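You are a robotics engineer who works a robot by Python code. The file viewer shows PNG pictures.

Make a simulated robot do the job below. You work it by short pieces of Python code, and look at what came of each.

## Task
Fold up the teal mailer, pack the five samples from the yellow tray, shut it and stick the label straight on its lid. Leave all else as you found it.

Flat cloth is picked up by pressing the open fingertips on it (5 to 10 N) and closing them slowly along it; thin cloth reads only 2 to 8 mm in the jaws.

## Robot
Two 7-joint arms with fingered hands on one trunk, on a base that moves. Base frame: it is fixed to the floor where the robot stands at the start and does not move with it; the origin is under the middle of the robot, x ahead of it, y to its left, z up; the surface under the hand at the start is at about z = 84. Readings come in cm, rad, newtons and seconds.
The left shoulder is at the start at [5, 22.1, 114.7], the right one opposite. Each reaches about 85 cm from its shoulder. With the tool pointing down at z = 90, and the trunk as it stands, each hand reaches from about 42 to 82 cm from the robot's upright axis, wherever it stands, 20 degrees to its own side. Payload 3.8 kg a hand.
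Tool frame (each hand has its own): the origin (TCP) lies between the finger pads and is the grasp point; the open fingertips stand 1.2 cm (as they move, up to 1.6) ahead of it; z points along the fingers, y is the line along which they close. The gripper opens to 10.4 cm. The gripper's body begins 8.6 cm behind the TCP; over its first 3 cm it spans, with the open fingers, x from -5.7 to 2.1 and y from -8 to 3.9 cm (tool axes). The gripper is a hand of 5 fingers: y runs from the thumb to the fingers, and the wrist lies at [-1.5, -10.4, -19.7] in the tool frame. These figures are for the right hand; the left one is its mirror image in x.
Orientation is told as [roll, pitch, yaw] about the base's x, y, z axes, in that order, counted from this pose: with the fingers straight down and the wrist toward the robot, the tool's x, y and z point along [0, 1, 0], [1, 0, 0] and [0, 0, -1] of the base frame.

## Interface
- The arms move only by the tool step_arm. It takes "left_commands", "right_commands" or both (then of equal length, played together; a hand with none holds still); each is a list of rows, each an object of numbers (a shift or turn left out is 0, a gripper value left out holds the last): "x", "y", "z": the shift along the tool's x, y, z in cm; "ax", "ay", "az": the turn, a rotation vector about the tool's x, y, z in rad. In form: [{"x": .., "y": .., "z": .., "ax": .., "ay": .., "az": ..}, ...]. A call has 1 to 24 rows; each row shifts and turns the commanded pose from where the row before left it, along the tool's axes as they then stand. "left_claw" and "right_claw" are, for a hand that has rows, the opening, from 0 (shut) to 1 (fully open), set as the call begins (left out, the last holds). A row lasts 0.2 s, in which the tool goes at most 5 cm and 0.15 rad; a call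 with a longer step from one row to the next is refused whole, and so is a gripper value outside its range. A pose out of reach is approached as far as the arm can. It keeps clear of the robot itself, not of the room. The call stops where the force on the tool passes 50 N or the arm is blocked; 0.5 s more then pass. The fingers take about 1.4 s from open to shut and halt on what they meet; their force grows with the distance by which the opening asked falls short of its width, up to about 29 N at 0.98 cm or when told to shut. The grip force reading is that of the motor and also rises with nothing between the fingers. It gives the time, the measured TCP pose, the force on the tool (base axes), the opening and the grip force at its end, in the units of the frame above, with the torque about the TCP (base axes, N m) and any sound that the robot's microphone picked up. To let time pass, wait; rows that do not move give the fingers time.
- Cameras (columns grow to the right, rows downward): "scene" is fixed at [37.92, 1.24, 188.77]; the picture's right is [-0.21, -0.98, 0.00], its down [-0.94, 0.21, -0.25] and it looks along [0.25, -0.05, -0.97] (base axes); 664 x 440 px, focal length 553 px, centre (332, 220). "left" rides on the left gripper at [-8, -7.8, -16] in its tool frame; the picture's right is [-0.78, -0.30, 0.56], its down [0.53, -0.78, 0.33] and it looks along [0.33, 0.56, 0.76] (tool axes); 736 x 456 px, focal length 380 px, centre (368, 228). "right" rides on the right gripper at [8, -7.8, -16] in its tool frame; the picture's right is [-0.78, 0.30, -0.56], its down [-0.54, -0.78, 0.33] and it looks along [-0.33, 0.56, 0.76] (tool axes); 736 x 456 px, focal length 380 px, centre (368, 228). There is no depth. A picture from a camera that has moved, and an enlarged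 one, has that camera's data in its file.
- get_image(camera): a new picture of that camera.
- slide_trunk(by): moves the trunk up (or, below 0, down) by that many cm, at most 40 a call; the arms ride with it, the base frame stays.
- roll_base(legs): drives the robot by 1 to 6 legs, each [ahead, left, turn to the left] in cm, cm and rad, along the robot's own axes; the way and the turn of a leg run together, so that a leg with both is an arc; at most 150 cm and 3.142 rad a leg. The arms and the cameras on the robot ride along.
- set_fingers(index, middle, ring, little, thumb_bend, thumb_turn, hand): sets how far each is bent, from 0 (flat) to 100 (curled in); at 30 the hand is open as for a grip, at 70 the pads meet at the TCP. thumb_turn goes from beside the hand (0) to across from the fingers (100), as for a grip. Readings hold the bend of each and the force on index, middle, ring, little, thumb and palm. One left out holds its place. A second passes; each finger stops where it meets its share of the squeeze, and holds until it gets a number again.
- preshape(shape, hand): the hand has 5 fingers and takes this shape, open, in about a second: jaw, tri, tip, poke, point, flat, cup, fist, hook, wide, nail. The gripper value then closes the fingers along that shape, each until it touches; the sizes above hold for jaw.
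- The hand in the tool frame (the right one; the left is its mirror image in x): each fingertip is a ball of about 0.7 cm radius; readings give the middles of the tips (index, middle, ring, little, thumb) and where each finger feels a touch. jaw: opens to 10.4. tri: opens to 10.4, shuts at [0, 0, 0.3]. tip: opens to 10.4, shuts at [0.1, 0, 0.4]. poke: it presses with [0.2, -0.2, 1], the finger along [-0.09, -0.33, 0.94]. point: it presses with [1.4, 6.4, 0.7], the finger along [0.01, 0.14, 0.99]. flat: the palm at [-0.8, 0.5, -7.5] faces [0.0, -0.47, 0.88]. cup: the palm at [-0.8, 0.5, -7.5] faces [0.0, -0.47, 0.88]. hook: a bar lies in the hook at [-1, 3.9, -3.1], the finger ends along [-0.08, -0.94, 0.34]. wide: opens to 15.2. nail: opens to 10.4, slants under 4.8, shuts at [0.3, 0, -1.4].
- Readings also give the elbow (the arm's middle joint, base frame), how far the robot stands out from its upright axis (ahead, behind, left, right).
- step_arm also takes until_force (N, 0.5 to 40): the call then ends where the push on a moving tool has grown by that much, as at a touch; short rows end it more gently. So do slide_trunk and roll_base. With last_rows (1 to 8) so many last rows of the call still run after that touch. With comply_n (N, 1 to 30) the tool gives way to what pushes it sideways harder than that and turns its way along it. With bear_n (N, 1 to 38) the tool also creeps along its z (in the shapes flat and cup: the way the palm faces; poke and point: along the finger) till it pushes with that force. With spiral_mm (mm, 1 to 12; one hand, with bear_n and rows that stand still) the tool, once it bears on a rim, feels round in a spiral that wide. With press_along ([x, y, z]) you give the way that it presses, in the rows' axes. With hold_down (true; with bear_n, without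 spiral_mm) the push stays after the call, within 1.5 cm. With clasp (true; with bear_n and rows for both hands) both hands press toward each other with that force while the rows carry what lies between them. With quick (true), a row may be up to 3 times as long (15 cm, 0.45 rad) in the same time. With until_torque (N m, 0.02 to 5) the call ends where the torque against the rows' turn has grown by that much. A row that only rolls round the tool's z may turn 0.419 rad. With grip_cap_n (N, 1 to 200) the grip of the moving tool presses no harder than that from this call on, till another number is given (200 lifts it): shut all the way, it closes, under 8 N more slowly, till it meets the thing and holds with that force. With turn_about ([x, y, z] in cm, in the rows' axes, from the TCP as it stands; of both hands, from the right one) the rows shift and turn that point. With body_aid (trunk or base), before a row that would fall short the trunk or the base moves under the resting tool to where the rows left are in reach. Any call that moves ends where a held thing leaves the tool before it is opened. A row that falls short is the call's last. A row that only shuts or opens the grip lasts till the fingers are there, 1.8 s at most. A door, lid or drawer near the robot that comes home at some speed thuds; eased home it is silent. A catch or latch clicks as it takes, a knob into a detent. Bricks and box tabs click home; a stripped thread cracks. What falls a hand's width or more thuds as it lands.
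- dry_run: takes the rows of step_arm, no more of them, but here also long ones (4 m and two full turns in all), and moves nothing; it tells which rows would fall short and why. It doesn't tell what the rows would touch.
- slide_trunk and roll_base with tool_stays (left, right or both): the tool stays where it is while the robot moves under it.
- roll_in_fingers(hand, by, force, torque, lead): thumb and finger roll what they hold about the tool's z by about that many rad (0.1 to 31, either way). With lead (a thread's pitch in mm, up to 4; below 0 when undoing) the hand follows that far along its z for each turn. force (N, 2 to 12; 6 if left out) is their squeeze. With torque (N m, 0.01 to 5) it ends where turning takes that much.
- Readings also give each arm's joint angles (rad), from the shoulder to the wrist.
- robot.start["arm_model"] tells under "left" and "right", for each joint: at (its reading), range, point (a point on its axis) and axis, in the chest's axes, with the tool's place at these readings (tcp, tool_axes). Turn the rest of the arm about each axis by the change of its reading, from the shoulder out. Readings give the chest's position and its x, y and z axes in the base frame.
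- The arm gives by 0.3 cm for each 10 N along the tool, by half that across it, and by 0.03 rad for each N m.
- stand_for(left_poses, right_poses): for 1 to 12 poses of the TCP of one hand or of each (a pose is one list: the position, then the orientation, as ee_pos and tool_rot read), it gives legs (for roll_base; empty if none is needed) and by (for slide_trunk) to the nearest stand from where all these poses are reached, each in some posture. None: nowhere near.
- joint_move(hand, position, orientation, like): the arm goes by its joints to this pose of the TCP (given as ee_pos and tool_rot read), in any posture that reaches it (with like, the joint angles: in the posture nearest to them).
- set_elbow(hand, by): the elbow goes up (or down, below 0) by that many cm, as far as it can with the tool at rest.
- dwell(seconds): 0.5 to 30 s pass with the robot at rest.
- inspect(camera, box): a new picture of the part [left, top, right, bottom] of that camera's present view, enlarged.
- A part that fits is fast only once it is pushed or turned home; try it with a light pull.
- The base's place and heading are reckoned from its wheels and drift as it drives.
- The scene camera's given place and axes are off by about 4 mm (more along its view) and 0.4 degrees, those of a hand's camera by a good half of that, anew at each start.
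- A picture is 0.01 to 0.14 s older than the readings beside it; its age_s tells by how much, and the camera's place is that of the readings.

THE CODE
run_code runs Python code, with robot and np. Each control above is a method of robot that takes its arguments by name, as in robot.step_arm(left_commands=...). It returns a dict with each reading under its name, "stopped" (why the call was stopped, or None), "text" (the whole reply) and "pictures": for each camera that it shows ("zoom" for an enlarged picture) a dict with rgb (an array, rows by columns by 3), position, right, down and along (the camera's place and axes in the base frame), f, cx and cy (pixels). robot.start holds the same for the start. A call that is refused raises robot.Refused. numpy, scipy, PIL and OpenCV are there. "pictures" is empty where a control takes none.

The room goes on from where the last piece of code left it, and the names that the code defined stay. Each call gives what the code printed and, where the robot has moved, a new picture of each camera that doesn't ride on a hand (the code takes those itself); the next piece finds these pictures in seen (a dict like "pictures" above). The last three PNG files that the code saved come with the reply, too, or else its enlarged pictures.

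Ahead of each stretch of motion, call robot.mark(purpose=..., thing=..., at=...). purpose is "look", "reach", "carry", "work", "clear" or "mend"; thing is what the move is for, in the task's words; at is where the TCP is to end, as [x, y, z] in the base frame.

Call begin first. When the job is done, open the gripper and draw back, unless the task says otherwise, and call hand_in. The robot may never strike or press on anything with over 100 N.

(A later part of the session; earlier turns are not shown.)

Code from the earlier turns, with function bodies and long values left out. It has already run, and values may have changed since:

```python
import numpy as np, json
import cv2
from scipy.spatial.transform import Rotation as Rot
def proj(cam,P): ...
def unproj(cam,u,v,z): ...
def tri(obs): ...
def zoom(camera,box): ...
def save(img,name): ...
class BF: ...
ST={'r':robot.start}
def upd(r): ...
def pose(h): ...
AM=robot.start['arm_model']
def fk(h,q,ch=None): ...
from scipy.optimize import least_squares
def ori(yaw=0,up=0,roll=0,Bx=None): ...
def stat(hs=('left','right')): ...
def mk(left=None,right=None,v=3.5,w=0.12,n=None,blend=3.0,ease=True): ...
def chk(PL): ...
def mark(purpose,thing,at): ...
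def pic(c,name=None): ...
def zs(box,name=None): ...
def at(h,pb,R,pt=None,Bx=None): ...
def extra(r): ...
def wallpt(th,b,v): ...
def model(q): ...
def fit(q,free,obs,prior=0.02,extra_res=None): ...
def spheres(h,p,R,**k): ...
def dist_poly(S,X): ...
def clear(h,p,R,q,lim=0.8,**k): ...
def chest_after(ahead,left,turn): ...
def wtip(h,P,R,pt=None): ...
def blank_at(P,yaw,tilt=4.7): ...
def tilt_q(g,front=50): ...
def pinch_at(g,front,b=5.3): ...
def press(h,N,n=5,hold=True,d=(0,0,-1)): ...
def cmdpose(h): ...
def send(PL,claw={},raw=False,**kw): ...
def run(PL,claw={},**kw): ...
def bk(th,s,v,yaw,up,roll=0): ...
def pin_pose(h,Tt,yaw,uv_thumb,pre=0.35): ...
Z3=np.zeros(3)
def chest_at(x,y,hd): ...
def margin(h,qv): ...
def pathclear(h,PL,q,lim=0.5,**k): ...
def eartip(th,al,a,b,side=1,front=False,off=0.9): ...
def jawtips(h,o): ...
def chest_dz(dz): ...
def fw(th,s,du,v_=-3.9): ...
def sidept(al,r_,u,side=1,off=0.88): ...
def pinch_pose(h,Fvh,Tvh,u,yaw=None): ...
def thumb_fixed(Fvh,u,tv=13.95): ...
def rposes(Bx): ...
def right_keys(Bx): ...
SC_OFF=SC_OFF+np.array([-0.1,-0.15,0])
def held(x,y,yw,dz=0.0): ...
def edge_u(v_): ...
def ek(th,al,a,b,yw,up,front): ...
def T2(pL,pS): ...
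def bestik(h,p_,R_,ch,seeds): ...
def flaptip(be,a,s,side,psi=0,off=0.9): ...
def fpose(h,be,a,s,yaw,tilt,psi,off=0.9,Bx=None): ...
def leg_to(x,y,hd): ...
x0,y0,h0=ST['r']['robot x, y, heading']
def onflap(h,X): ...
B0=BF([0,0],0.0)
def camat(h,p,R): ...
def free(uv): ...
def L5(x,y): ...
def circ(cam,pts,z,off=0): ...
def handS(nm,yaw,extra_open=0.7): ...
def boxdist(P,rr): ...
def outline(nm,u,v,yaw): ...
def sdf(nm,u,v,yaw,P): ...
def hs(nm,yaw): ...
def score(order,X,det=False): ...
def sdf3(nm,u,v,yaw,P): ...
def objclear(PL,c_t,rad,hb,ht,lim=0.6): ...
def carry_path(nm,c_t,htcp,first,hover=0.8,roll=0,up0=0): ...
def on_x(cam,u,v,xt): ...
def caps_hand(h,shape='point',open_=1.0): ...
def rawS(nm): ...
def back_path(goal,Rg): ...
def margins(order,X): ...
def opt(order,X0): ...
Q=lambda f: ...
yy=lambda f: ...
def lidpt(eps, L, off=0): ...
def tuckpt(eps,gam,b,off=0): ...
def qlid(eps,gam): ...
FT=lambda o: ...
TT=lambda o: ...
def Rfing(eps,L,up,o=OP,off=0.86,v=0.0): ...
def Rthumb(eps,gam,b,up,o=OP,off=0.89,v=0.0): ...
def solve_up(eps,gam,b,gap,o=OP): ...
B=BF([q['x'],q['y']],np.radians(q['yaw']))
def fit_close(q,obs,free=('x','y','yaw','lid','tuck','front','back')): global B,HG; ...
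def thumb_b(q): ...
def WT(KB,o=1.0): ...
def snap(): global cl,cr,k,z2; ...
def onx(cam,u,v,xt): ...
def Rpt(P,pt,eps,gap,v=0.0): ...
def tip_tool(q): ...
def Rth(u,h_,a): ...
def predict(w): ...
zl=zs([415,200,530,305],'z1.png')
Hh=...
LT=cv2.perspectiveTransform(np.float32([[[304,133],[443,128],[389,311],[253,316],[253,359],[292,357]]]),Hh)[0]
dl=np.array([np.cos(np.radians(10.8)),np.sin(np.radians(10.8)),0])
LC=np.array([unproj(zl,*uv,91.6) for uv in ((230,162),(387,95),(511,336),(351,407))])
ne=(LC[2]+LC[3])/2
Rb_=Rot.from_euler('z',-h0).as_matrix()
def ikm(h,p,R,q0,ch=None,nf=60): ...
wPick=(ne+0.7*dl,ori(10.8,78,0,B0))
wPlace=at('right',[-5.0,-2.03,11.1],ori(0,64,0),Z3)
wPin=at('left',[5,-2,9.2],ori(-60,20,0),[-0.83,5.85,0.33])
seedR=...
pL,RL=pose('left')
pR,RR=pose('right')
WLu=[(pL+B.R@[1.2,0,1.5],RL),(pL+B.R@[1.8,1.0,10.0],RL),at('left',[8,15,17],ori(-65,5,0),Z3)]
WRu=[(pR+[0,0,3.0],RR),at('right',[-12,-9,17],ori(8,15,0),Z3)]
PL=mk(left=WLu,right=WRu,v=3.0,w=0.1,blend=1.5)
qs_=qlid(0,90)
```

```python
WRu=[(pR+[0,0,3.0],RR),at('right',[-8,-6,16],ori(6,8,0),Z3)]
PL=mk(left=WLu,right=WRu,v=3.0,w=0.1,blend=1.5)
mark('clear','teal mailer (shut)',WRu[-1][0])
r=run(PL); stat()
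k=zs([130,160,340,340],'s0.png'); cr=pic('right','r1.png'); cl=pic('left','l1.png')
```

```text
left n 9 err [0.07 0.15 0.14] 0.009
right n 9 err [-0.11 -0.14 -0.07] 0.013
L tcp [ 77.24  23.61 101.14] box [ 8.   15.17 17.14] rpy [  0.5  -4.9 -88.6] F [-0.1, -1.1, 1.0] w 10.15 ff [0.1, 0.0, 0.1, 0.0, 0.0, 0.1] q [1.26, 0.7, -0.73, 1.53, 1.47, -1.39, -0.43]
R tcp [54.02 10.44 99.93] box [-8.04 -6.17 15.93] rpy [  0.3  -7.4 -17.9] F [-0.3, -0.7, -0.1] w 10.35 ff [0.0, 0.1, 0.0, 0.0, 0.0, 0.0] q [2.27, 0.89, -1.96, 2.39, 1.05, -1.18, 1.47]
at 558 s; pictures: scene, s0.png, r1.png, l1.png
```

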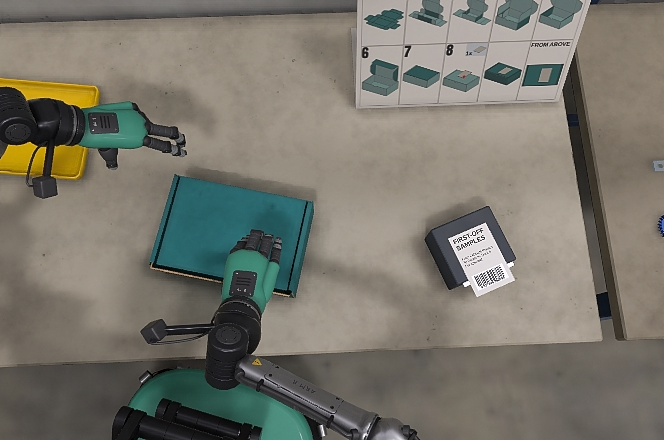

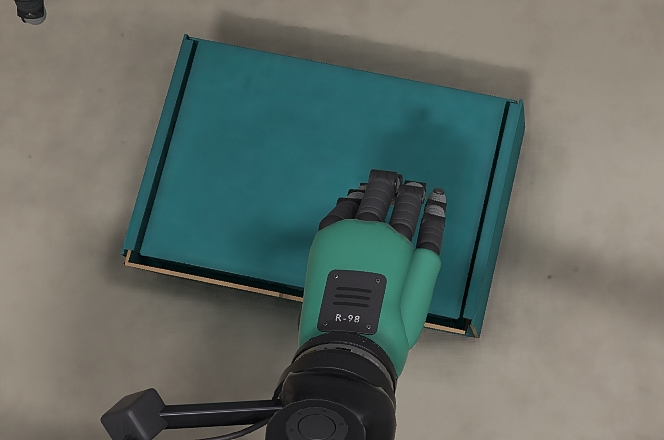

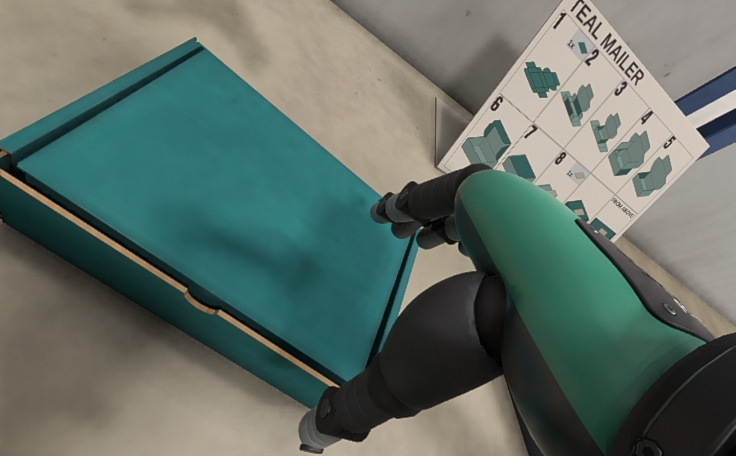

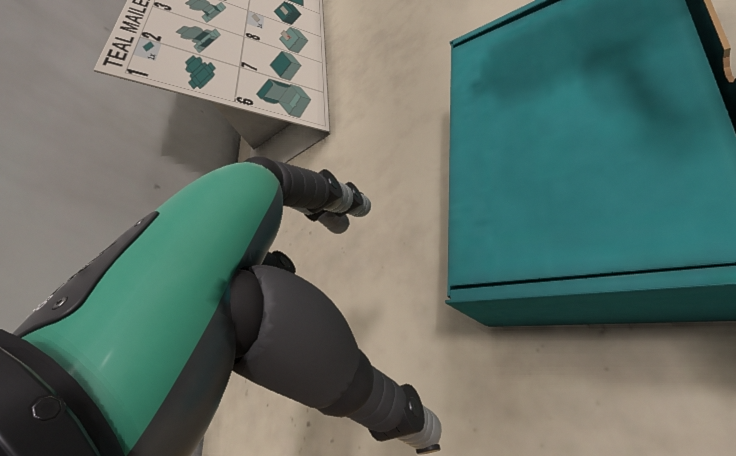

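```python
obs=[(k,'lid',1,141,254),(k,'lid',2,461,317),(k,'front',1,125,263),(k,'front',2,465,331),(k,'back',1,186,35),(k,'back',2,521,100),(k,'base',3,477,336),(cr,'lid',1,17,166),(cr,'back',1,196,39),(cl,'back',1,447,301),(cl,'back',2,451,42),(cl,'base',1,489,326)]
q,eps=fit_close(qlid(-1,90),obs,free=('x','y','yaw','lid','front','back'))
lg=leg_to(7,26,np.radians(-16)); print(lg)
mark('reach','label on its dispenser (stand for it)',wPick[0])
r=upd(robot.roll_base(legs=[lg])); extra(r); print(r['stopped'],r['robot x, y, heading']); stat(); x0,y0,h0=r['robot x, y, heading']
k=zs([130,160,340,340],'s0.png'); cr=pic('right','r1.png'); cl=pic('left','l1.png')
```

```text
{'x': 63.7, 'y': 12.93, 'yaw': -23.77, 'lid': 93.81, 'front': 86.35, 'back': 89.87} res cm [0.18 0.17 0.03 0.11 0.31 0.31 0.2  0.1  0.2  0.2  0.53 0.15]
eps -3.7 gam 90 hinge [8.42 8.4 ] front top [-8.92  8.28] crease [-8.05  7.34] tip [-7.56 -0.24]
[-6.792274698822941, -15.9177620281548, 0.20974731968090726]
None [6.74, 26.59, -0.285]
L tcp [ 66.99  23.47 101.19] box [-1.24 10.97 17.19] rpy [  0.4  -4.7 -77.1] F [-1.1, -0.1, 0.7] w 10.15 ff [0.0, 0.0, 0.2, 0.0, 0.0, 0.0] q [1.26, 0.7, -0.73, 1.53, 1.47, -1.39, -0.43]
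R tcp [46.65  6.08 99.77] box [-12.84 -13.14  15.77] rpy [ 0.2 -7.6 -6.4] F [-0.5, -1.0, 0.3] w 10.35 ff [0.0, 0.0, 0.1, 0.0, 0.1, 0.0] q [2.27, 0.89, -1.96, 2.39, 1.05, -1.18, 1.47]
at 560 s; pictures: scene, s0.png, r1.png, l1.png
```

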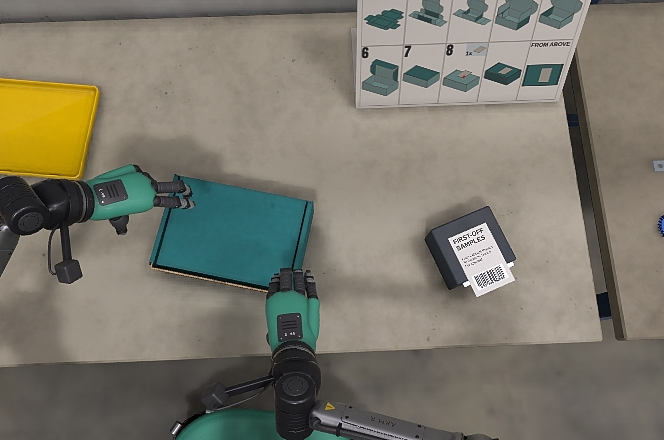

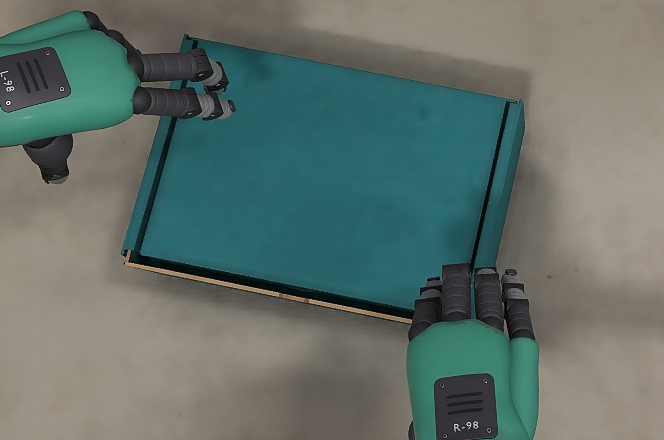

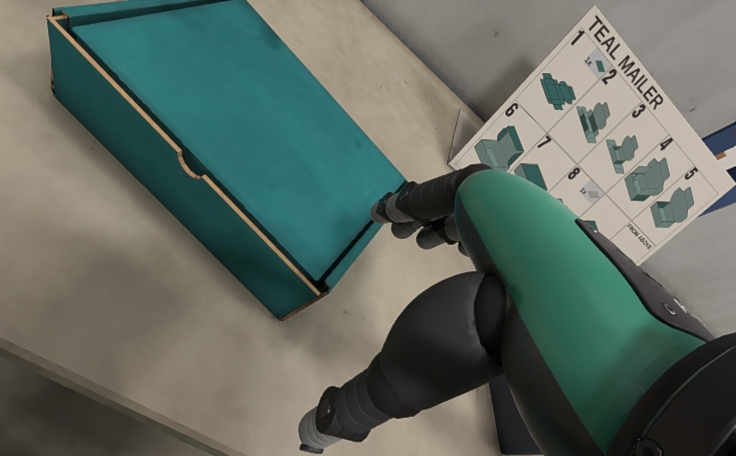

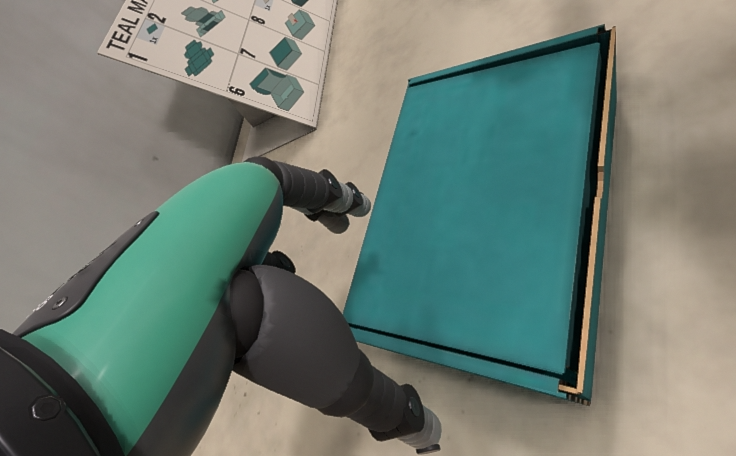

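```python
oh=[(cr,'lid',1,71,28),(cr,'lid',2,318,280),(cr,'front',1,49,17),(cr,'front',2,321,296),(cr,'base',3,281,320),(cr,'base',0,53,95),(cl,'lid',1,564,375),(cl,'lid',2,600,42),(cl,'front',1,580,391),(cl,'front',2,614,27),(cl,'back',2,408,81),(cl,'base',0,590,404)]
qh=fit(q,['x','y','yaw','lid','front'],oh)
os_=[(k,'lid',1,141,254),(k,'front',1,125,263),(k,'back',1,186,35),(k,'back',2,521,100)]
print('scene-based earlier',q['x'],q['y'],q['yaw'])
d=np.array([qh['x']-q['x'],qh['y']-q['y'],0]); print(d)
zl=zs([415,200,530,305]); LC=np.array([unproj(zl,*uv,91.6) for uv in ((230,162),(387,95),(511,336),(351,407))])+d; ne=(LC[2]+LC[3])/2; print(ne)
RP=ori(10.8,78,0,B0); wPre=(ne-6.0*dl+[0,0,2.0],RP)
qc=np.array(ST['r']['right_joint angles']); qt,er=ikm('right',*wPre,np.array([0.1,0.9,-0.1,1.4,0.2,1.0,0.8])); print(qt.round(2),er)
for t in np.linspace(0,1,11):
    a,T,_,_=fk('right',qc+(qt-qc)*t); S_,rr,nm=spheres('right',a,T,shape='jaw',open_=1)
    on=S_[:,0]>43.1+0.167*(S_[:,1]-19.2)-rr-1; dz=(S_[:,2]-rr)[on].min() if on.any() else 999
    dd=(np.linalg.norm(np.maximum(np.abs((S_-[52,-29,87.8])@Rot.from_euler('z',10.8,degrees=True).as_matrix())-[8.7,5.8,3.9],0),axis=1)-rr).min()
    print(round(t,1),a.round(0),'low over table',round(dz,1),'dispenser',round(dd,1),clear('right',a,T,q,3,shape='jaw',open_=1))
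```

```text
{'x': 63.52, 'y': 12.68, 'yaw': -23.78, 'lid': 92.62, 'front': 85.43} res cm [0.17 0.12 0.45 0.06 0.15 0.35 0.45 0.25 0.26 0.23 0.19 0.42]
scene-based earlier 63.697196571698136 12.92882317295588 -23.77143212839386
[-0.17270279 -0.25335262  0.        ]
[ 43.82070152 -30.876903    91.6       ]
[-0.24  0.73  0.48  1.45 -0.15  1.06  1.12] 0.00048550765340358215
0.0 [ 47.   6. 100.] low over table 98.3 dispenser 25.4 {}
0.1 [ 51.  13. 103.] low over table 100.9 dispenser 32.5 {}
0.2 [ 55.  17. 109.] low over table 104.9 dispenser 36.8 {}
0.3 [ 58.  17. 114.] low over table 109.2 dispenser 34.8 {}
0.4 [ 60.  13. 118.] low over table 112.3 dispenser 30.6 {}
0.5 [ 62.   6. 119.] low over table 110.2 dispenser 24.5 {}
0.6 [ 62.  -2. 117.] low over table 105.5 dispenser 17.0 {}
0.7 [ 60. -12. 113.] low over table 99.5 dispenser 8.8 {}
0.8 [ 55. -20. 107.] low over table 93.2 dispenser 4.2 {}
0.9 [ 48. -27. 100.] low over table 89.1 dispenser 1.5 {}
1.0 [ 38. -32.  94.] low over table 87.0 dispenser 6.0 {'thumb-table': 2.9}
at 560 s; pictures: 1267_zoom.png
```

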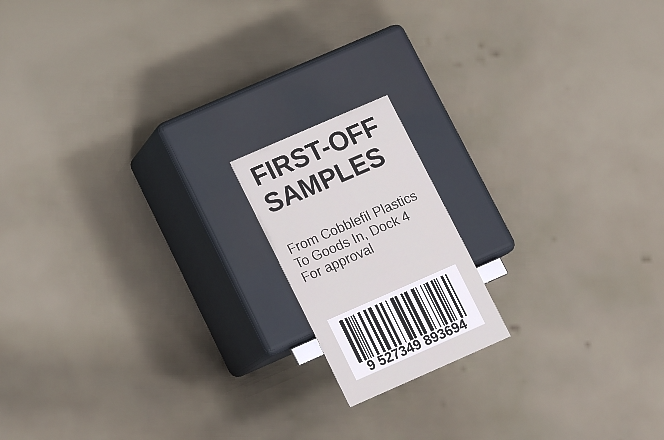

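```python
SC_OFF=SC_OFF+d; q=dict(qh); q['x']-=0; B=BF([q['x'],q['y']],np.radians(q['yaw']))
wPick=(ne+0.7*dl,RP); wPlace=at('right',[-5.0,-2.03,11.1],ori(0,64,0),Z3)
Wgo=[(np.array([42,-10,102.]),ori(0,35,0,B0)),(np.array([36.5,-27,98.]),ori(8,68,0,B0)),wPre]
PL=mk(right=Wgo,v=4,w=0.12); print(len(PL['right']),chk(PL))
Wall=Wgo+[wPick,(ne-3*dl+[0,0,5],RP),(np.array([46,-10,101.]),ori(-5,74,0,B0)),(wPlace[0]+[0,0,4],wPlace[1]),wPlace]
print(chk(mk(right=Wall,v=4,w=0.12)))
qj=qc.copy()
for p_,R_ in mk(right=Wall,v=4,w=0.12)['right'][::2]:
    qj,er=ikm('right',p_,R_,qj,nf=8); print(p_.round(0),qj.round(2),round(er,2))
```

```text
DRY: right hand would fall short: row 2, 3, 4, 5, 6, 7, 8, 9, 10, 11, 12 (row 2: joint 4 at its end (1 is at the shoulder); short by 1.5 cm and 0.052 rad; another posture of the arm reaches the last pose; with body_aid the robot looks for a place from which the rows are in reach)
12 False
DRY: right hand would fall short: row 2, 3, 4, 5, 6, 7, 8, 9, 10, 11, 12, 13, 14, 15, 16, 17, 18, 19, 20, 21, 22 (row 2: joint 4 at its end (1 is at the shoulder); short by 1.6 cm and 0.052 rad; another posture of the arm reaches the last pose; with body_aid the robot looks for a place from which the rows are in reach)
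False
[ 46.   4. 100.] [ 2.19  1.02 -1.91  2.45  0.95 -1.19  1.41] 0.03
[ 44.  -3. 101.] [ 2.13  1.46 -1.91  2.48  0.89 -0.9   1.03] 2.71
[ 42. -11. 102.] [ 2.04  1.94 -1.97  2.48  0.9  -0.38  0.58] 2.12
[ 39. -18. 100.] [ 1.77  2.11 -1.96  2.37  0.97  0.17  0.33] 0.02
[ 37. -25.  99.] [ 1.49  1.99 -1.93  2.04  0.93  0.79  0.4 ] 0.02
[ 38. -31.  95.] [ 1.25  1.64 -1.93  1.56  1.08  1.33  0.4 ] 0.01
[ 43. -31.  94.] [ 1.09  1.48 -1.73  1.42  1.12  1.32  0.4 ] 0.0
[ 42. -26.  98.] [ 1.05  1.67 -1.64  1.8   1.22  1.16  0.19] 0.0
[ 44. -18.  99.] [ 0.98  1.69 -1.56  2.12  1.48  1.06 -0.22] 0.0
[ 46. -11. 101.] [ 0.8   1.57 -1.35  2.35  1.79  1.08 -0.7 ] 0.01
[ 49.  -4. 100.] [ 0.69  1.24 -1.19  2.39  2.04  1.14 -1.21] 0.02
[ 53.   3. 100.] [ 0.62  0.79 -1.1   2.29  2.11  1.22 -1.62] 0.01
[57. 10. 99.] [ 0.61  0.37 -1.1   2.07  2.05  1.31 -1.86] 0.01
[58. 13. 95.] [ 0.58  0.26 -1.14  1.9   1.95  1.32 -1.79] 0.0
at 560 s; pictures: scene
```

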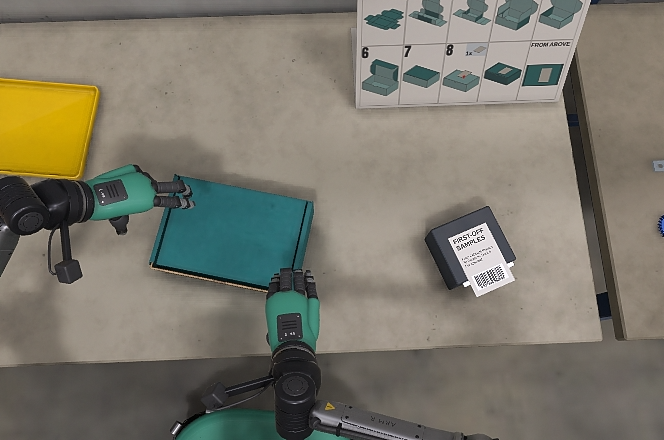

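```python
def dispclear(PL,o):
    m=99;t=99
    for a,T in PL['right']:
        S_,rr,nm=spheres('right',a,T,shape='jaw',open_=o)
        m=min(m,(np.linalg.norm(np.maximum(np.abs((S_-[52.3,-29.2,87.8])@Rot.from_euler('z',10.8,degrees=True).as_matrix())-[5.6,5.8,3.9],0),axis=1)-rr).min())
        on=S_[:,0]>43.1+0.167*(S_[:,1]-19.2)-rr-1
        if on.any(): t=min(t,(S_[:,2]-rr)[on].min()-84.05)
    return round(m,1),round(t,1)
Wgo=[(np.array([50,-3,101.]),ori(-3,22,0,B0)),(np.array([49,-16,101.]),ori(2,50,0,B0)),(np.array([39,-28,98.5]),ori(9,72,0,B0)),wPre]
PL=mk(right=Wgo,v=4,w=0.12); print(len(PL['right']),chk(PL),dispclear(PL,0.6))
Wall=Wgo+[wPick,(ne-3*dl+[0,0,5],RP),(np.array([48,-10,100.]),ori(-5,74,0,B0)),(wPlace[0]+[0,0,4],wPlace[1]),wPlace]
print(chk(mk(right=Wall,v=4,w=0.12)))
```

```text
14 True (np.float64(5.4), np.float64(5.0))
True
at 560 s; pictures: scene
```

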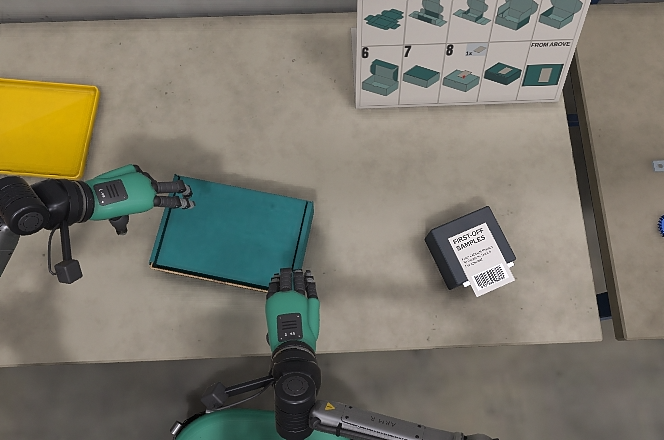

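```python
mark('reach','label',wPick[0])
r=send(PL,claw={'right':0.32}); stat(('right',)); print(r['right_elbow'])
cr=pic('right','r1.png'); zl=zs([415,200,560,340],'z1.png')
```

```text
right n 14 err [0.02 0.22 0.36] 0.004
R tcp [ 37.95 -31.78  93.96] box [ -5.48 -50.99   9.96] rpy [ -0.8 -77.9  11.7] F [0.1, -0.3, -1.4] w 3.47 ff [0.0, 0.0, 0.0, 0.1, 0.0, 0.0] q [-0.53, 1.16, 0.24, 1.47, 0.56, 1.13, 0.68]
[-6.51, -20.82, 103.87]
at 566 s; pictures: scene, r1.png, z1.png
```

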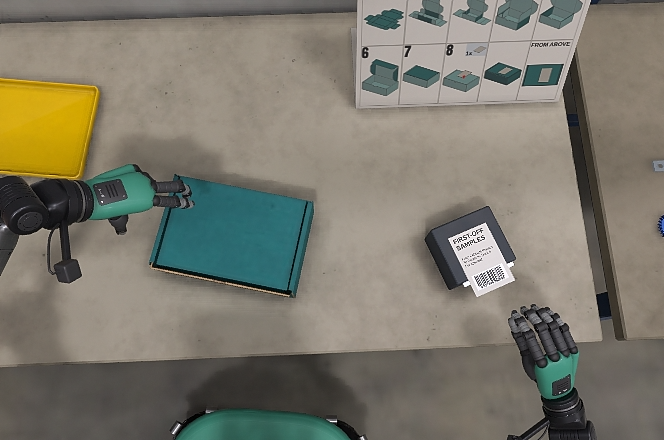

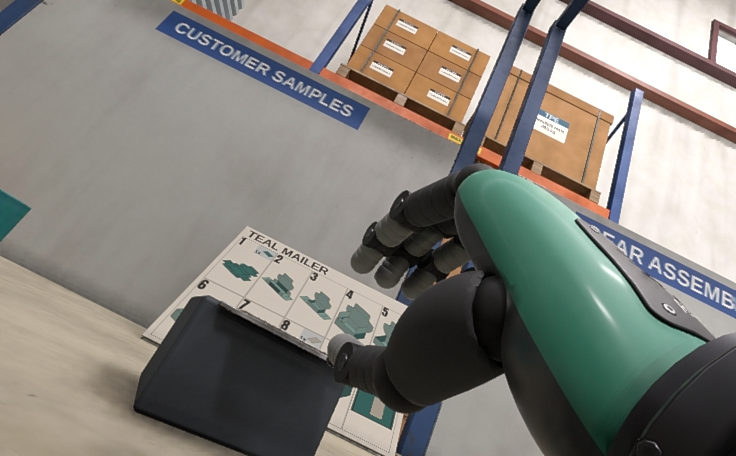

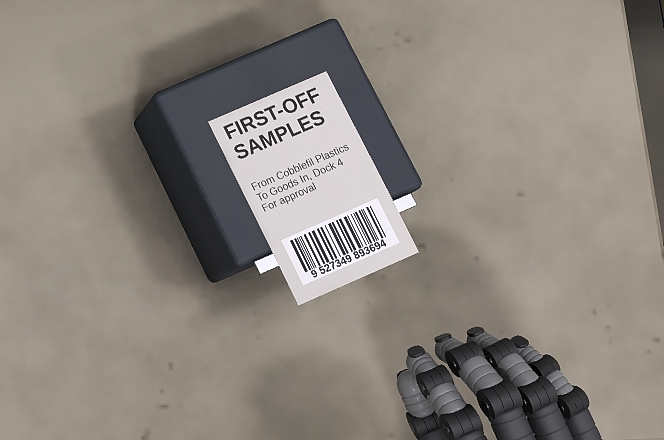

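```python
z3=zoom('right',[190,280,360,385]); save(np.clip((z3['rgb']/255.)**0.7*255,0,255).astype(np.uint8),'z3.png')
p,R=pose('right'); print(cr['position'])
im=zl['rgb'].copy()
for t in ST['r']['right_fingertips']:
    uv=proj(zl,p+R@t); cv2.circle(im,tuple(np.round(uv).astype(int)),2,(255,0,0),-1); print(uv.round(1))
save(cv2.resize(im[300:440,370:620],None,fx=3,fy=3,interpolation=cv2.INTER_CUBIC),'z1.png')
```

```text
[ 19.55 -27.01  89.62]
[415.1 360.4]
[444.2 347.8]
[474.6 341.3]
[515.  349.7]
[407.3 381.9]
at 566 s; pictures: z3.png, z1.png
```

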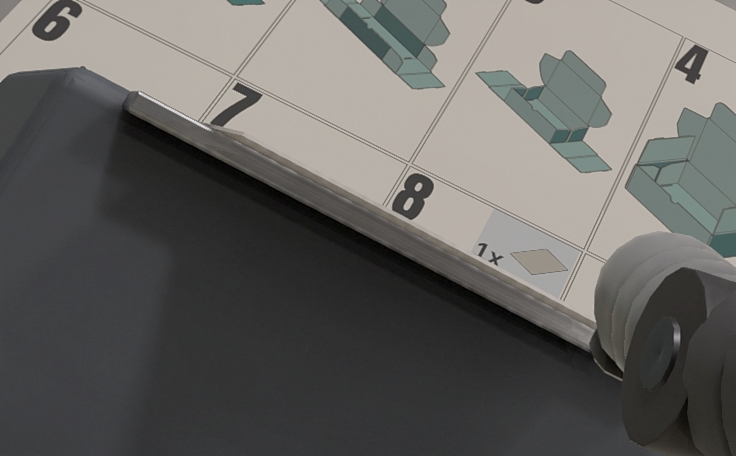

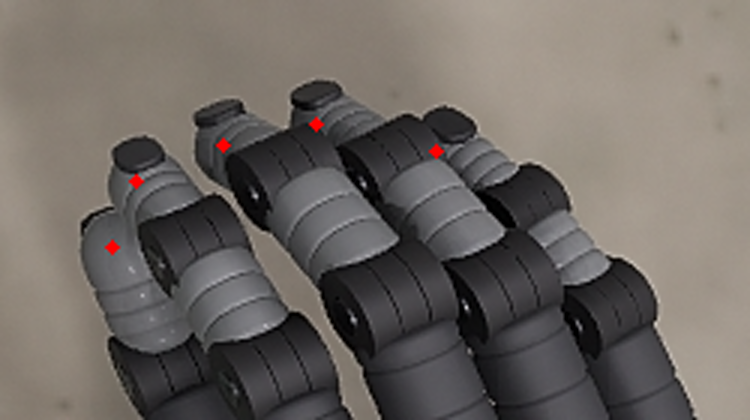

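```python
P_,res=tri([(z3,242,132),(zl,299,304)]); print(P_.round(2),res)
print('plate corner',tri([(z3,137,93),(zl,259,274)]))
zL=P_[2]; LC=np.array([unproj(zl,*uv,zL) for uv in ((208,122),(327,71),(419,252),(299,304))]); ne=(LC[2]+LC[3])/2; print(LC.round(2),ne.round(2),[np.linalg.norm(LC[i]-LC[(i+1)%4]).round(2) for i in range(4)])
yawL=np.degrees(np.arctan2(*(LC[0]+LC[1]-LC[2]-LC[3])[1::-1])); print(yawL)
dl=np.array([np.cos(np.radians(yawL)),np.sin(np.radians(yawL)),0])
print('free length',((unproj(zl,259,274,zL)-LC[3])@dl).round(2),'body',((unproj(zl,255,259,zL)-LC[3])@dl).round(2))
```

```text
[ 43.2  -27.12  91.29] [0.14381784223102953, 0.14381784223102273]
plate corner (array([ 45.29725418, -25.47906597,  91.23820637]), [0.07607045064538527, 0.07607045064539197])
[[ 54.35 -25.08  91.29]
 [ 55.8  -32.61  91.29]
 [ 44.56 -34.69  91.29]
 [ 43.2  -27.27  91.29]] [ 43.88 -30.98  91.29] [np.float64(7.67), np.float64(11.43), np.float64(7.54), np.float64(11.37)]
10.794268398329535
free length 2.39 body 3.23
at 566 s; pictures: none, as the robot has not moved
```

```python
RP=ori(yawL,78,0,B0); Gl=ne+0.85*dl+[0,0,0.1]
PL=mk(right=[(Gl-3.0*dl+[0,0,0.25],RP),(Gl,RP)],v=1.6,w=0.1,blend=1.5); print(len(PL['right']),dispclear(PL,0.32))
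r=run(PL); stat(('right',)); print(r['right_elbow'])
cr=pic('right','r1.png'); zl=zs([440,220,560,340],'z1.png'); z3=zoom('right',[240,220,440,400]); save(z3['rgb'],'z3.png')
```

```text
6 (np.float64(1.6), np.float64(3.1))
right n 6 err [ 0.05 -0.04 -0.17] 0.003
R tcp [ 44.76 -30.86  91.22] box [  0.38 -47.41   7.22] rpy [  0.  -77.8  10.8] F [0.1, -0.2, -0.3] w 3.47 ff [0.0, 0.0, 0.0, 0.0, 0.0, 0.0] q [-0.03, 1.07, -0.14, 1.31, 0.45, 1.06, 0.69]
[-1.01, -20.76, 99.73]
at 567 s; pictures: scene, r1.png, z1.png, z3.png
```

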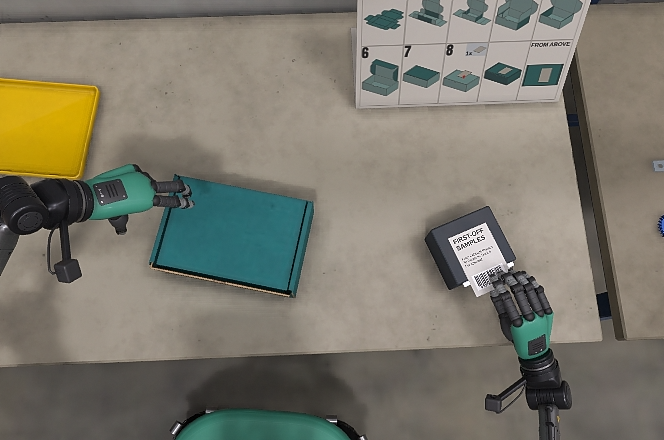

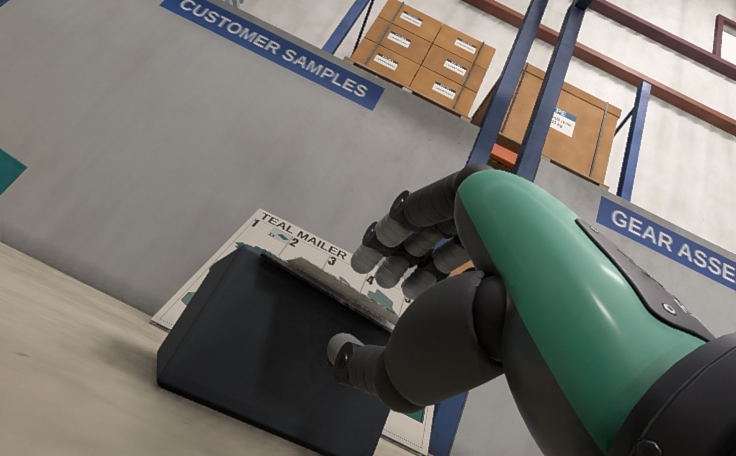

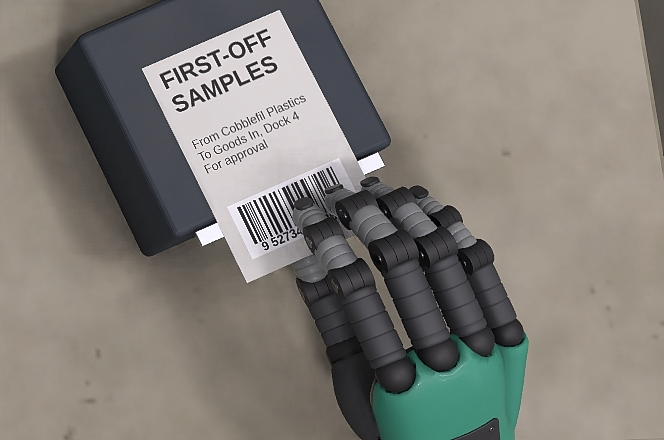

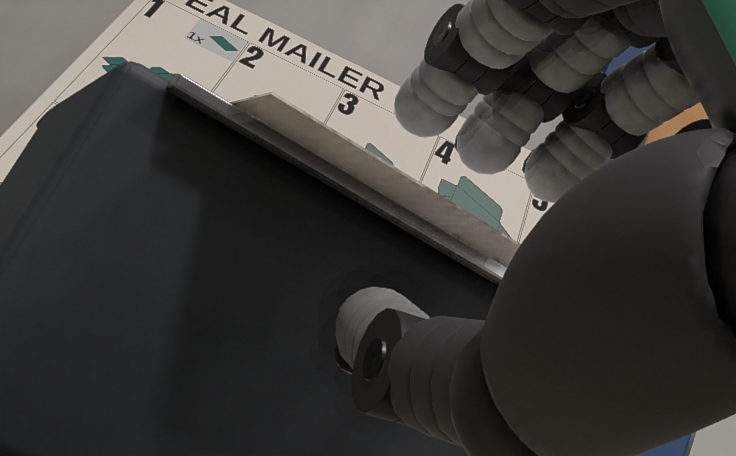

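```python
print(tri([(z3,272,93),(zl,248,282)]))
mark('work','label (pinch its free end)',Gl)
p,R=pose('right')
r=send({'right':[(Gl,RP)]*8},claw={'right':0.0},grip_cap_n=15); stat(('right',)); print(r['right_fingertips'],r['right_grasp_force'])
cr=pic('right'); zl=zs([440,220,560,340],'z1.png'); z3=zoom('right',[240,220,440,400]); save(z3['rgb'],'z3.png')
```

```text
(array([ 43.17310061, -27.19845577,  91.25562529]), [0.08323544953375403, 0.08323544953375868])
  > left_mean force: [0.0, 0.02, -0.16]
  > right_mean force: [-0.18, -0.1, 1.21]
  > right_touch: [[0.62, 0.23, 0.49], [-0.99, 0.07, 0.51], [-2.82, 0.11, 0.26], -, [-0.03, -0.02, 0.11]]
right n 8 err [0.1  0.02 0.07] 0.004
R tcp [ 44.81 -30.8   91.46] box [  0.4  -47.33   7.46] rpy [  0.2 -78.2  10.6] F [-0.1, 0.7, 2.0] w 0.0 ff [5.5, 1.1, 3.0, 0.1, 1.5, 0.1] q [-0.03, 1.06, -0.14, 1.31, 0.46, 1.06, 0.69]
[[0.62, 0.6, 0.38], [-1.03, 0.7, 0.37], [-2.87, 0.63, 0.05], [-4.35, 0.45, -1.27], [-0.01, -0.55, 0.33]] 14.8
at 569 s; pictures: scene, z1.png, z3.png
```

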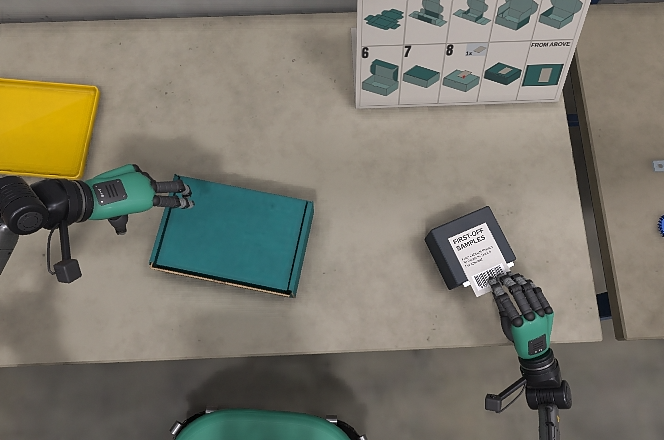

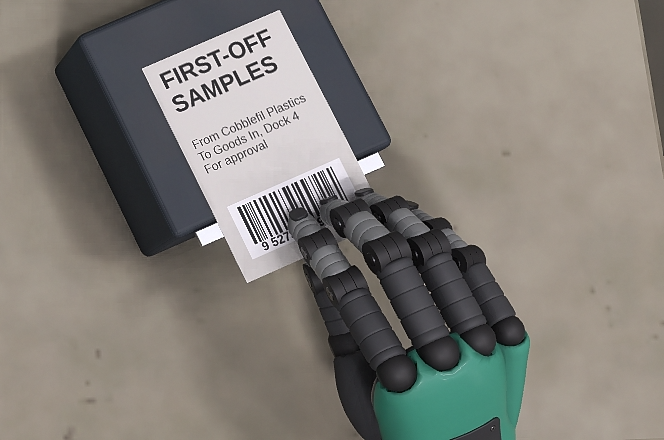

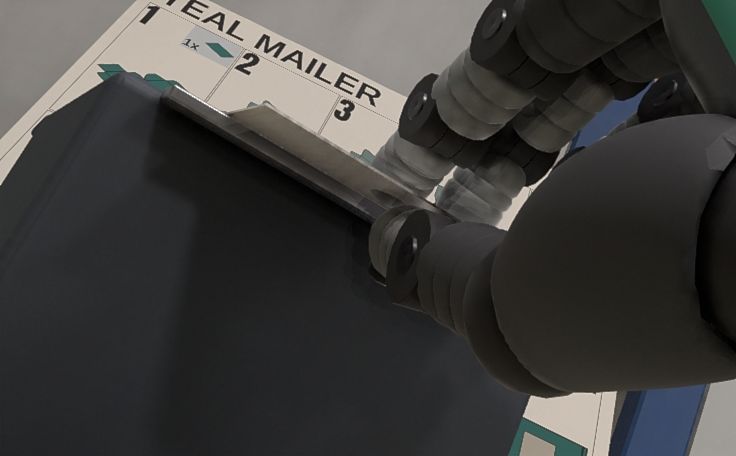

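```python
mark('work','label (draw it off the dispenser)',Gl-3*dl+[0,0,2])
W=[(Gl-a*dl+[0,0,b],RP) for a,b in ((0,0.05),(0.2,0.15),(0.6,0.35),(1.2,0.7),(2.0,1.2),(3.0,2.0))]
r=send({'right':W},grip_cap_n=25,until_force=10); stat(('right',)); print(r['right_fingertips'],r['right_grasp_force'])
cr=pic('right','r1.png'); zl=zs([420,200,560,340],'z1.png'); z3=zoom('right',[200,200,440,400]); save(z3['rgb'],'z3.png')
```

```text
> right_touch: [[0.64, 0.08, 0.44], [-0.97, 0.13, 0.41], [-2.83, -0.05, 0.25], -, [-0.02, 0.03, 0.13]]
  > stopped in row 4 (right hand): the force on the tool changed by as much as was asked; the commanded pose now lies on the row's line, as far along as the tool got
STOPPED stopped in row 4 (right hand): the force on the tool changed by as much as was asked; the commanded pose now lies on the row's line, as far along as the tool got
right n 6 err [ 3.04  0.58 -1.72] 0.006
R tcp [ 44.81 -30.8   91.67] box [  0.4  -47.33   7.67] rpy [  0.  -78.3  10.9] F [5.8, 2.5, 3.1] w 0.0 ff [13.8, 4.8, 4.0, 0.0, 19.9, 0.1] q [-0.03, 1.07, -0.13, 1.31, 0.46, 1.06, 0.69]
[[0.58, 0.52, 0.45], [-1.03, 0.45, 0.31], [-2.75, 0.46, 0.07], [-4.24, 0.3, -1.19], [0.01, -0.5, 0.15]] 24.7
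at 571 s; pictures: scene, r1.png, z1.png, z3.png
```

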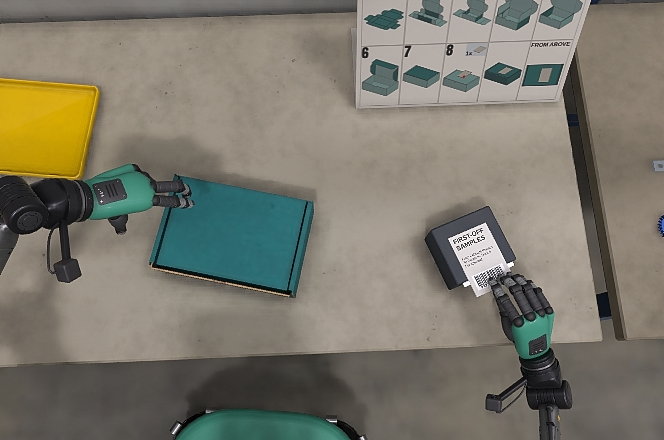

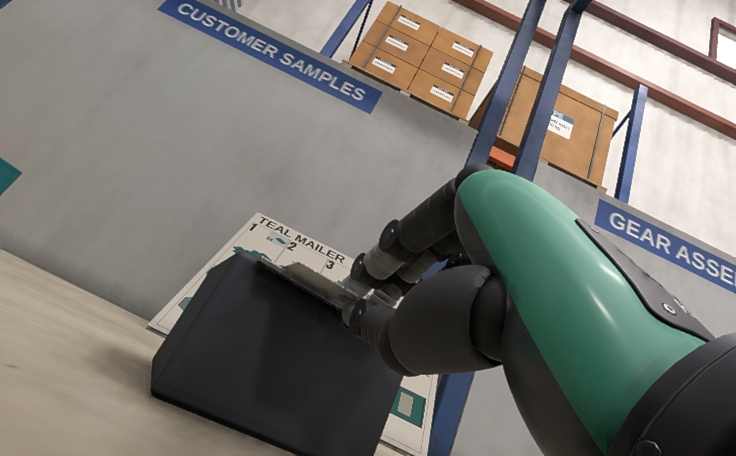

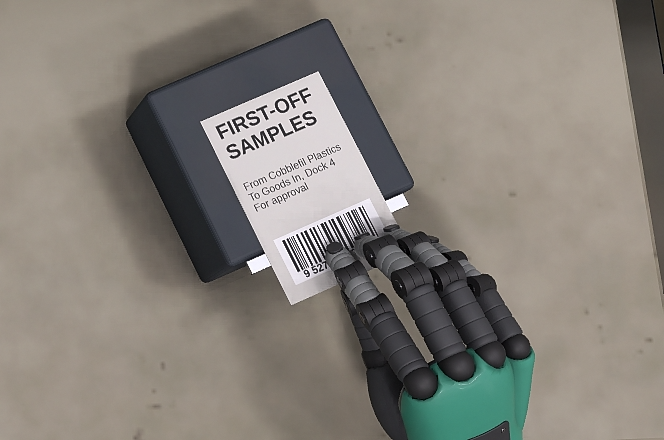

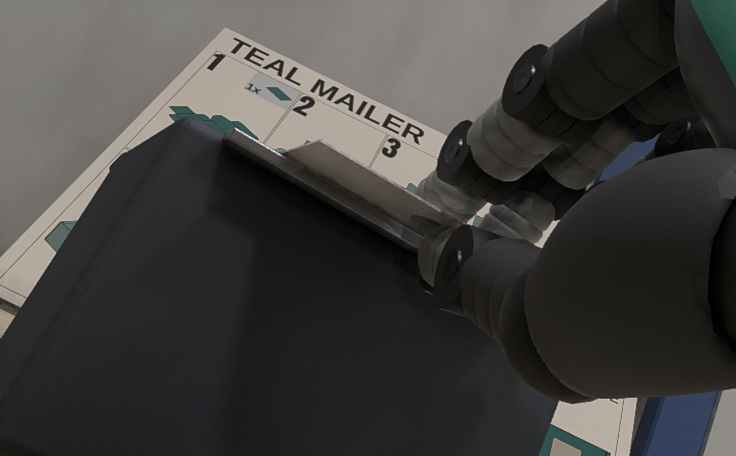

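```python
stat(('right','left'))
print(ST['r']['text'][:3000])
zs([420,200,560,340],'d0.png')
pic('right','r0.png')
```

```text
R tcp [ 44.81 -30.8   91.67] box [  0.4  -47.33   7.67] rpy [  0.  -78.3  10.9] F [5.8, 2.5, 3.1] w 0.0 ff [13.8, 4.8, 4.0, 0.0, 19.9, 0.1] q [-0.03, 1.07, -0.13, 1.31, 0.46, 1.06, 0.69]
L tcp [ 67.08  23.58 101.03] box [-1.14 11.41 17.03] rpy [  0.3  -4.8 -77.1] F [-0.2, 0.4, 0.7] w 10.15 ff [0.0, 0.0, 0.1, 0.0, 0.1, 0.0] q [1.25, 0.7, -0.73, 1.53, 1.47, -1.39, -0.44]
clock: 570.7
left_ee_pos: [67.08, 23.58, 101.03]
left_tool_rot: [0.005, -0.083, -1.346]
left_force: [-0.2, 0.4, 0.7]
left_moment: [-0.02, -0.03, -0.01]
left_gripper_width: 10.15
left_grasp_force: 0.0
left_shape: tri
left_bend: [31.0, 30.0, 95.0, 96.0, 30.0, 97.0]
left_finger forces: [0.0, 0.0, 0.1, 0.0, 0.1, 0.0]
left_fingertips: [[-0.94, 5.81, 0.26], [0.85, 5.83, 0.36], [2.52, -0.66, -5.53], [3.69, -0.85, -6.13], [-0.04, -5.94, 0.21]]
left_joint angles: [1.255, 0.702, -0.731, 1.529, 1.471, -1.388, -0.435]
left_elbow: [44.09, 56.64, 106.17]
right_ee_pos: [44.81, -30.8, 91.67]
right_tool_rot: [0.0, -1.367, 0.19]
right_force: [5.8, 2.5, 3.1]
right_moment: [-0.04, -0.07, 0.03]
right_gripper_width: 0.0
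right_grasp_force: 24.7
right_shape: jaw
right_bend: [70.0, 71.0, 70.0, 71.0, 72.0, 100.0]
right_finger forces: [13.8, 4.8, 4.0, 0.0, 19.9, 0.1]
right_fingertips: [[0.58, 0.52, 0.45], [-1.03, 0.45, 0.31], [-2.75, 0.46, 0.07], [-4.24, 0.3, -1.19], [0.01, -0.5, 0.15]]
right_touch: [[0.64, 0.08, 0.44], [-0.97, 0.13, 0.41], [-2.83, -0.05, 0.25], -, [-0.02, 0.03, 0.13]]
right_joint angles: [-0.031, 1.068, -0.134, 1.314, 0.457, 1.063, 0.691]
right_elbow: [-1.22, -20.7, 99.52]
right joints allow a turn about the tool's z of: [1.222, -5.934]
trunk travel left (down, up): [-22.2, 23.4]
robot x, y, heading: [6.76, 26.62, -0.285]
stands out: [64.6, 38.9, 47.5, 61.2]
chest position: [8.15, 25.92, 114.99]
chest axes: [[0.9487, -0.2811, -0.145], [0.284, 0.9588, -0.0007], [0.1393, -0.0405, 0.9894]]
stopped in row 4 (right hand): the force on the tool changed by as much as was asked; the commanded pose now lies on the row's line, as far along as the tool got
at 571 s; pictures: d0.png, r0.png
```

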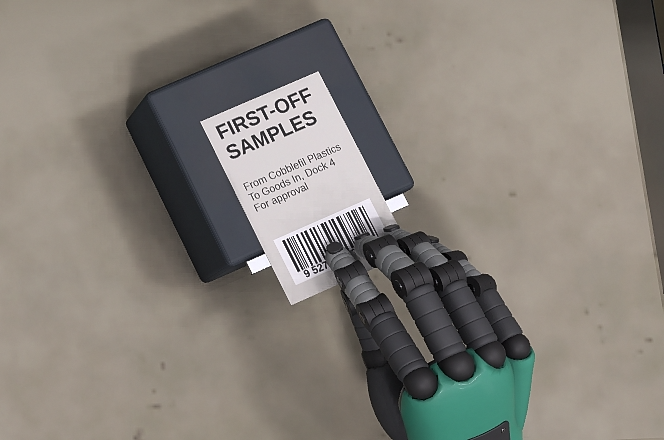

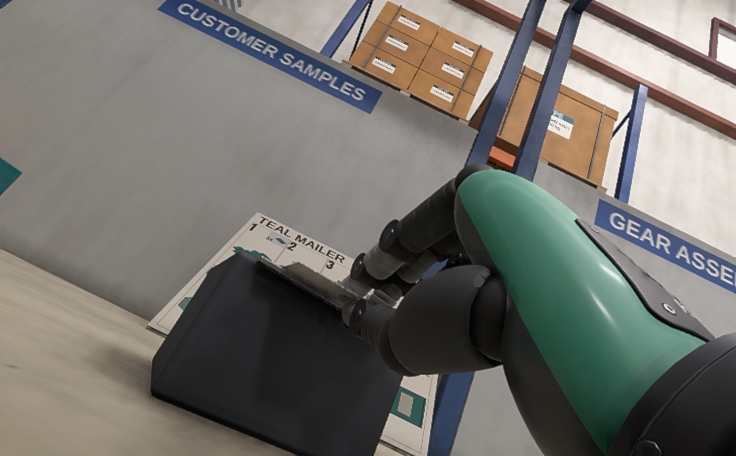

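```python
k=zoom('right',[200,220,440,370]); save(k['rgb'],'r1.png')
zs([460,250,530,320],'d1.png')
print(cmdpose('right')[0], pose('right')[0], Gl, dl, ne)
```

```text
[ 44.61592017 -30.8650163   91.62443211] [ 44.81 -30.8   91.67] [ 44.71412513 -30.8177617   91.39353446] [0.98230599 0.18728305 0.        ] [ 43.87916503 -30.97695229  91.29353446]
at 571 s; pictures: r1.png, d1.png
```

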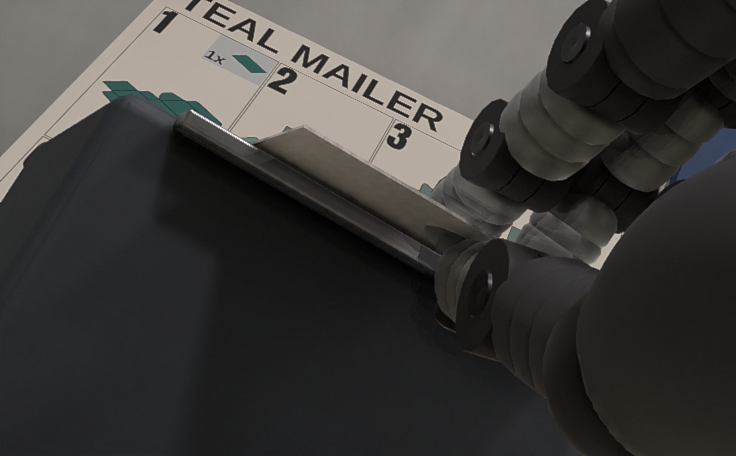

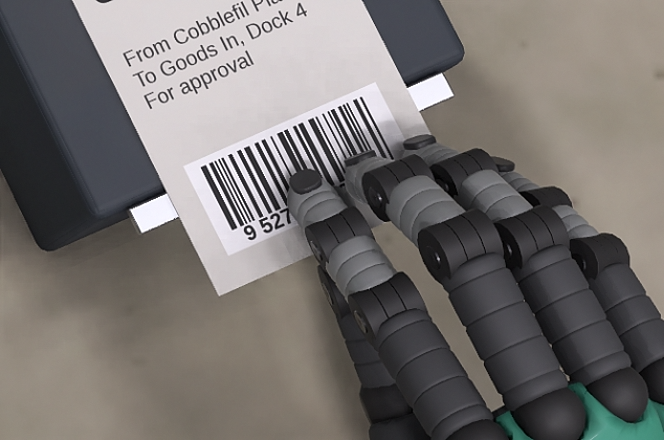

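```python
p,R=pose('right'); zz=np.array([0,0,1.])
W=[(p+0.15*dl+1.2*zz, ori(10.8,75,0,B0)), (p+0.35*dl+2.4*zz, ori(10.8,72,0,B0))]
mark('work','label',W[-1][0])
PL=mk(right=W,v=0.3,w=0.03,blend=0.5,ease=False)
r=run(PL,until_force=10)
stat(('right',)); print(r['right_fingertips'], r['right_touch'])
k=zoom('right',[150,170,450,400]); save(k['rgb'],'r1.png')
zs([420,200,560,340],'d0.png')
```

```text
> right_touch: [[0.48, 0.11, 0.33], [-1.01, 0.2, 0.31], -, -, [0.0, 0.02, 0.11]]
right n 9 err [-0.01 -0.07 -0.2 ] 0.004
R tcp [ 45.14 -30.8   93.87] box [  0.71 -47.2    9.87] rpy [  0.  -71.8  10.7] F [-0.2, -0.4, 0.0] w 0.0 ff [14.1, 6.9, 0.1, 0.1, 21.2, 0.0] q [-0.19, 1.2, -0.01, 1.46, 0.52, 0.92, 0.7]
[[0.45, 0.5, 0.35], [-1.09, 0.56, 0.27], [-2.7, -0.03, -0.14], [-4.24, 0.3, -1.19], [-0.05, -0.37, 0.18]] [[0.48, 0.11, 0.33], [-1.01, 0.2, 0.31], None, None, [0.0, 0.02, 0.11]]
at 573 s; pictures: scene, r1.png, d0.png
```

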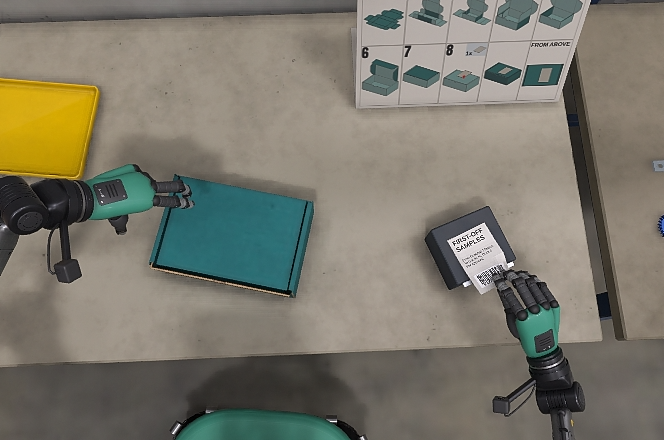

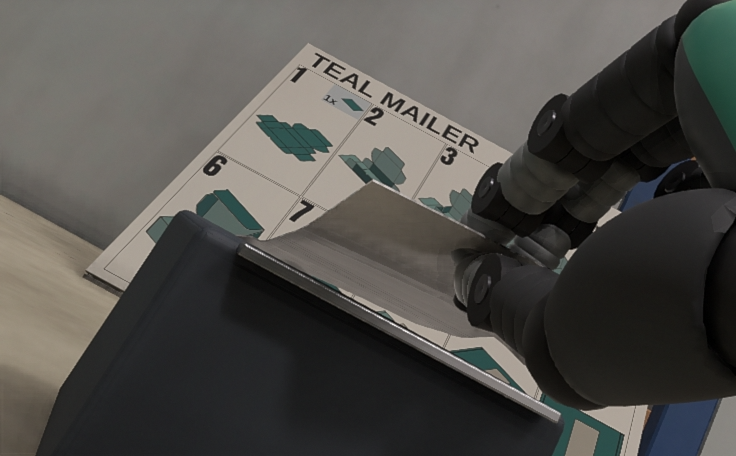

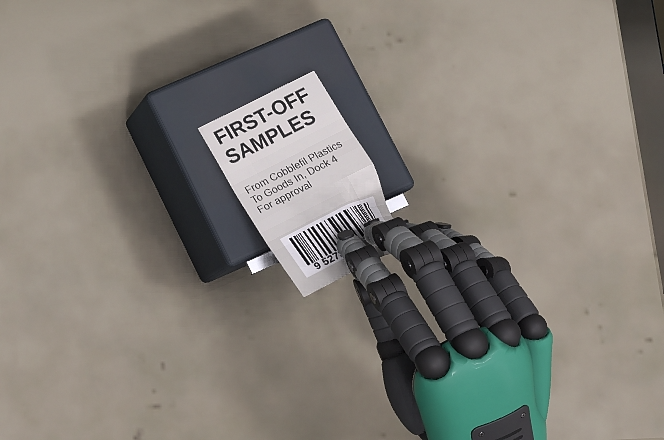

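```python
k=zoom('right',[250,230,400,330]); save(k['rgb'],'r1.png')
ks=zs([440,215,530,305],'d0.png')
kl=pic('left','l0.png')
```

```text
at 573 s; pictures: r1.png, d0.png, l0.png
```

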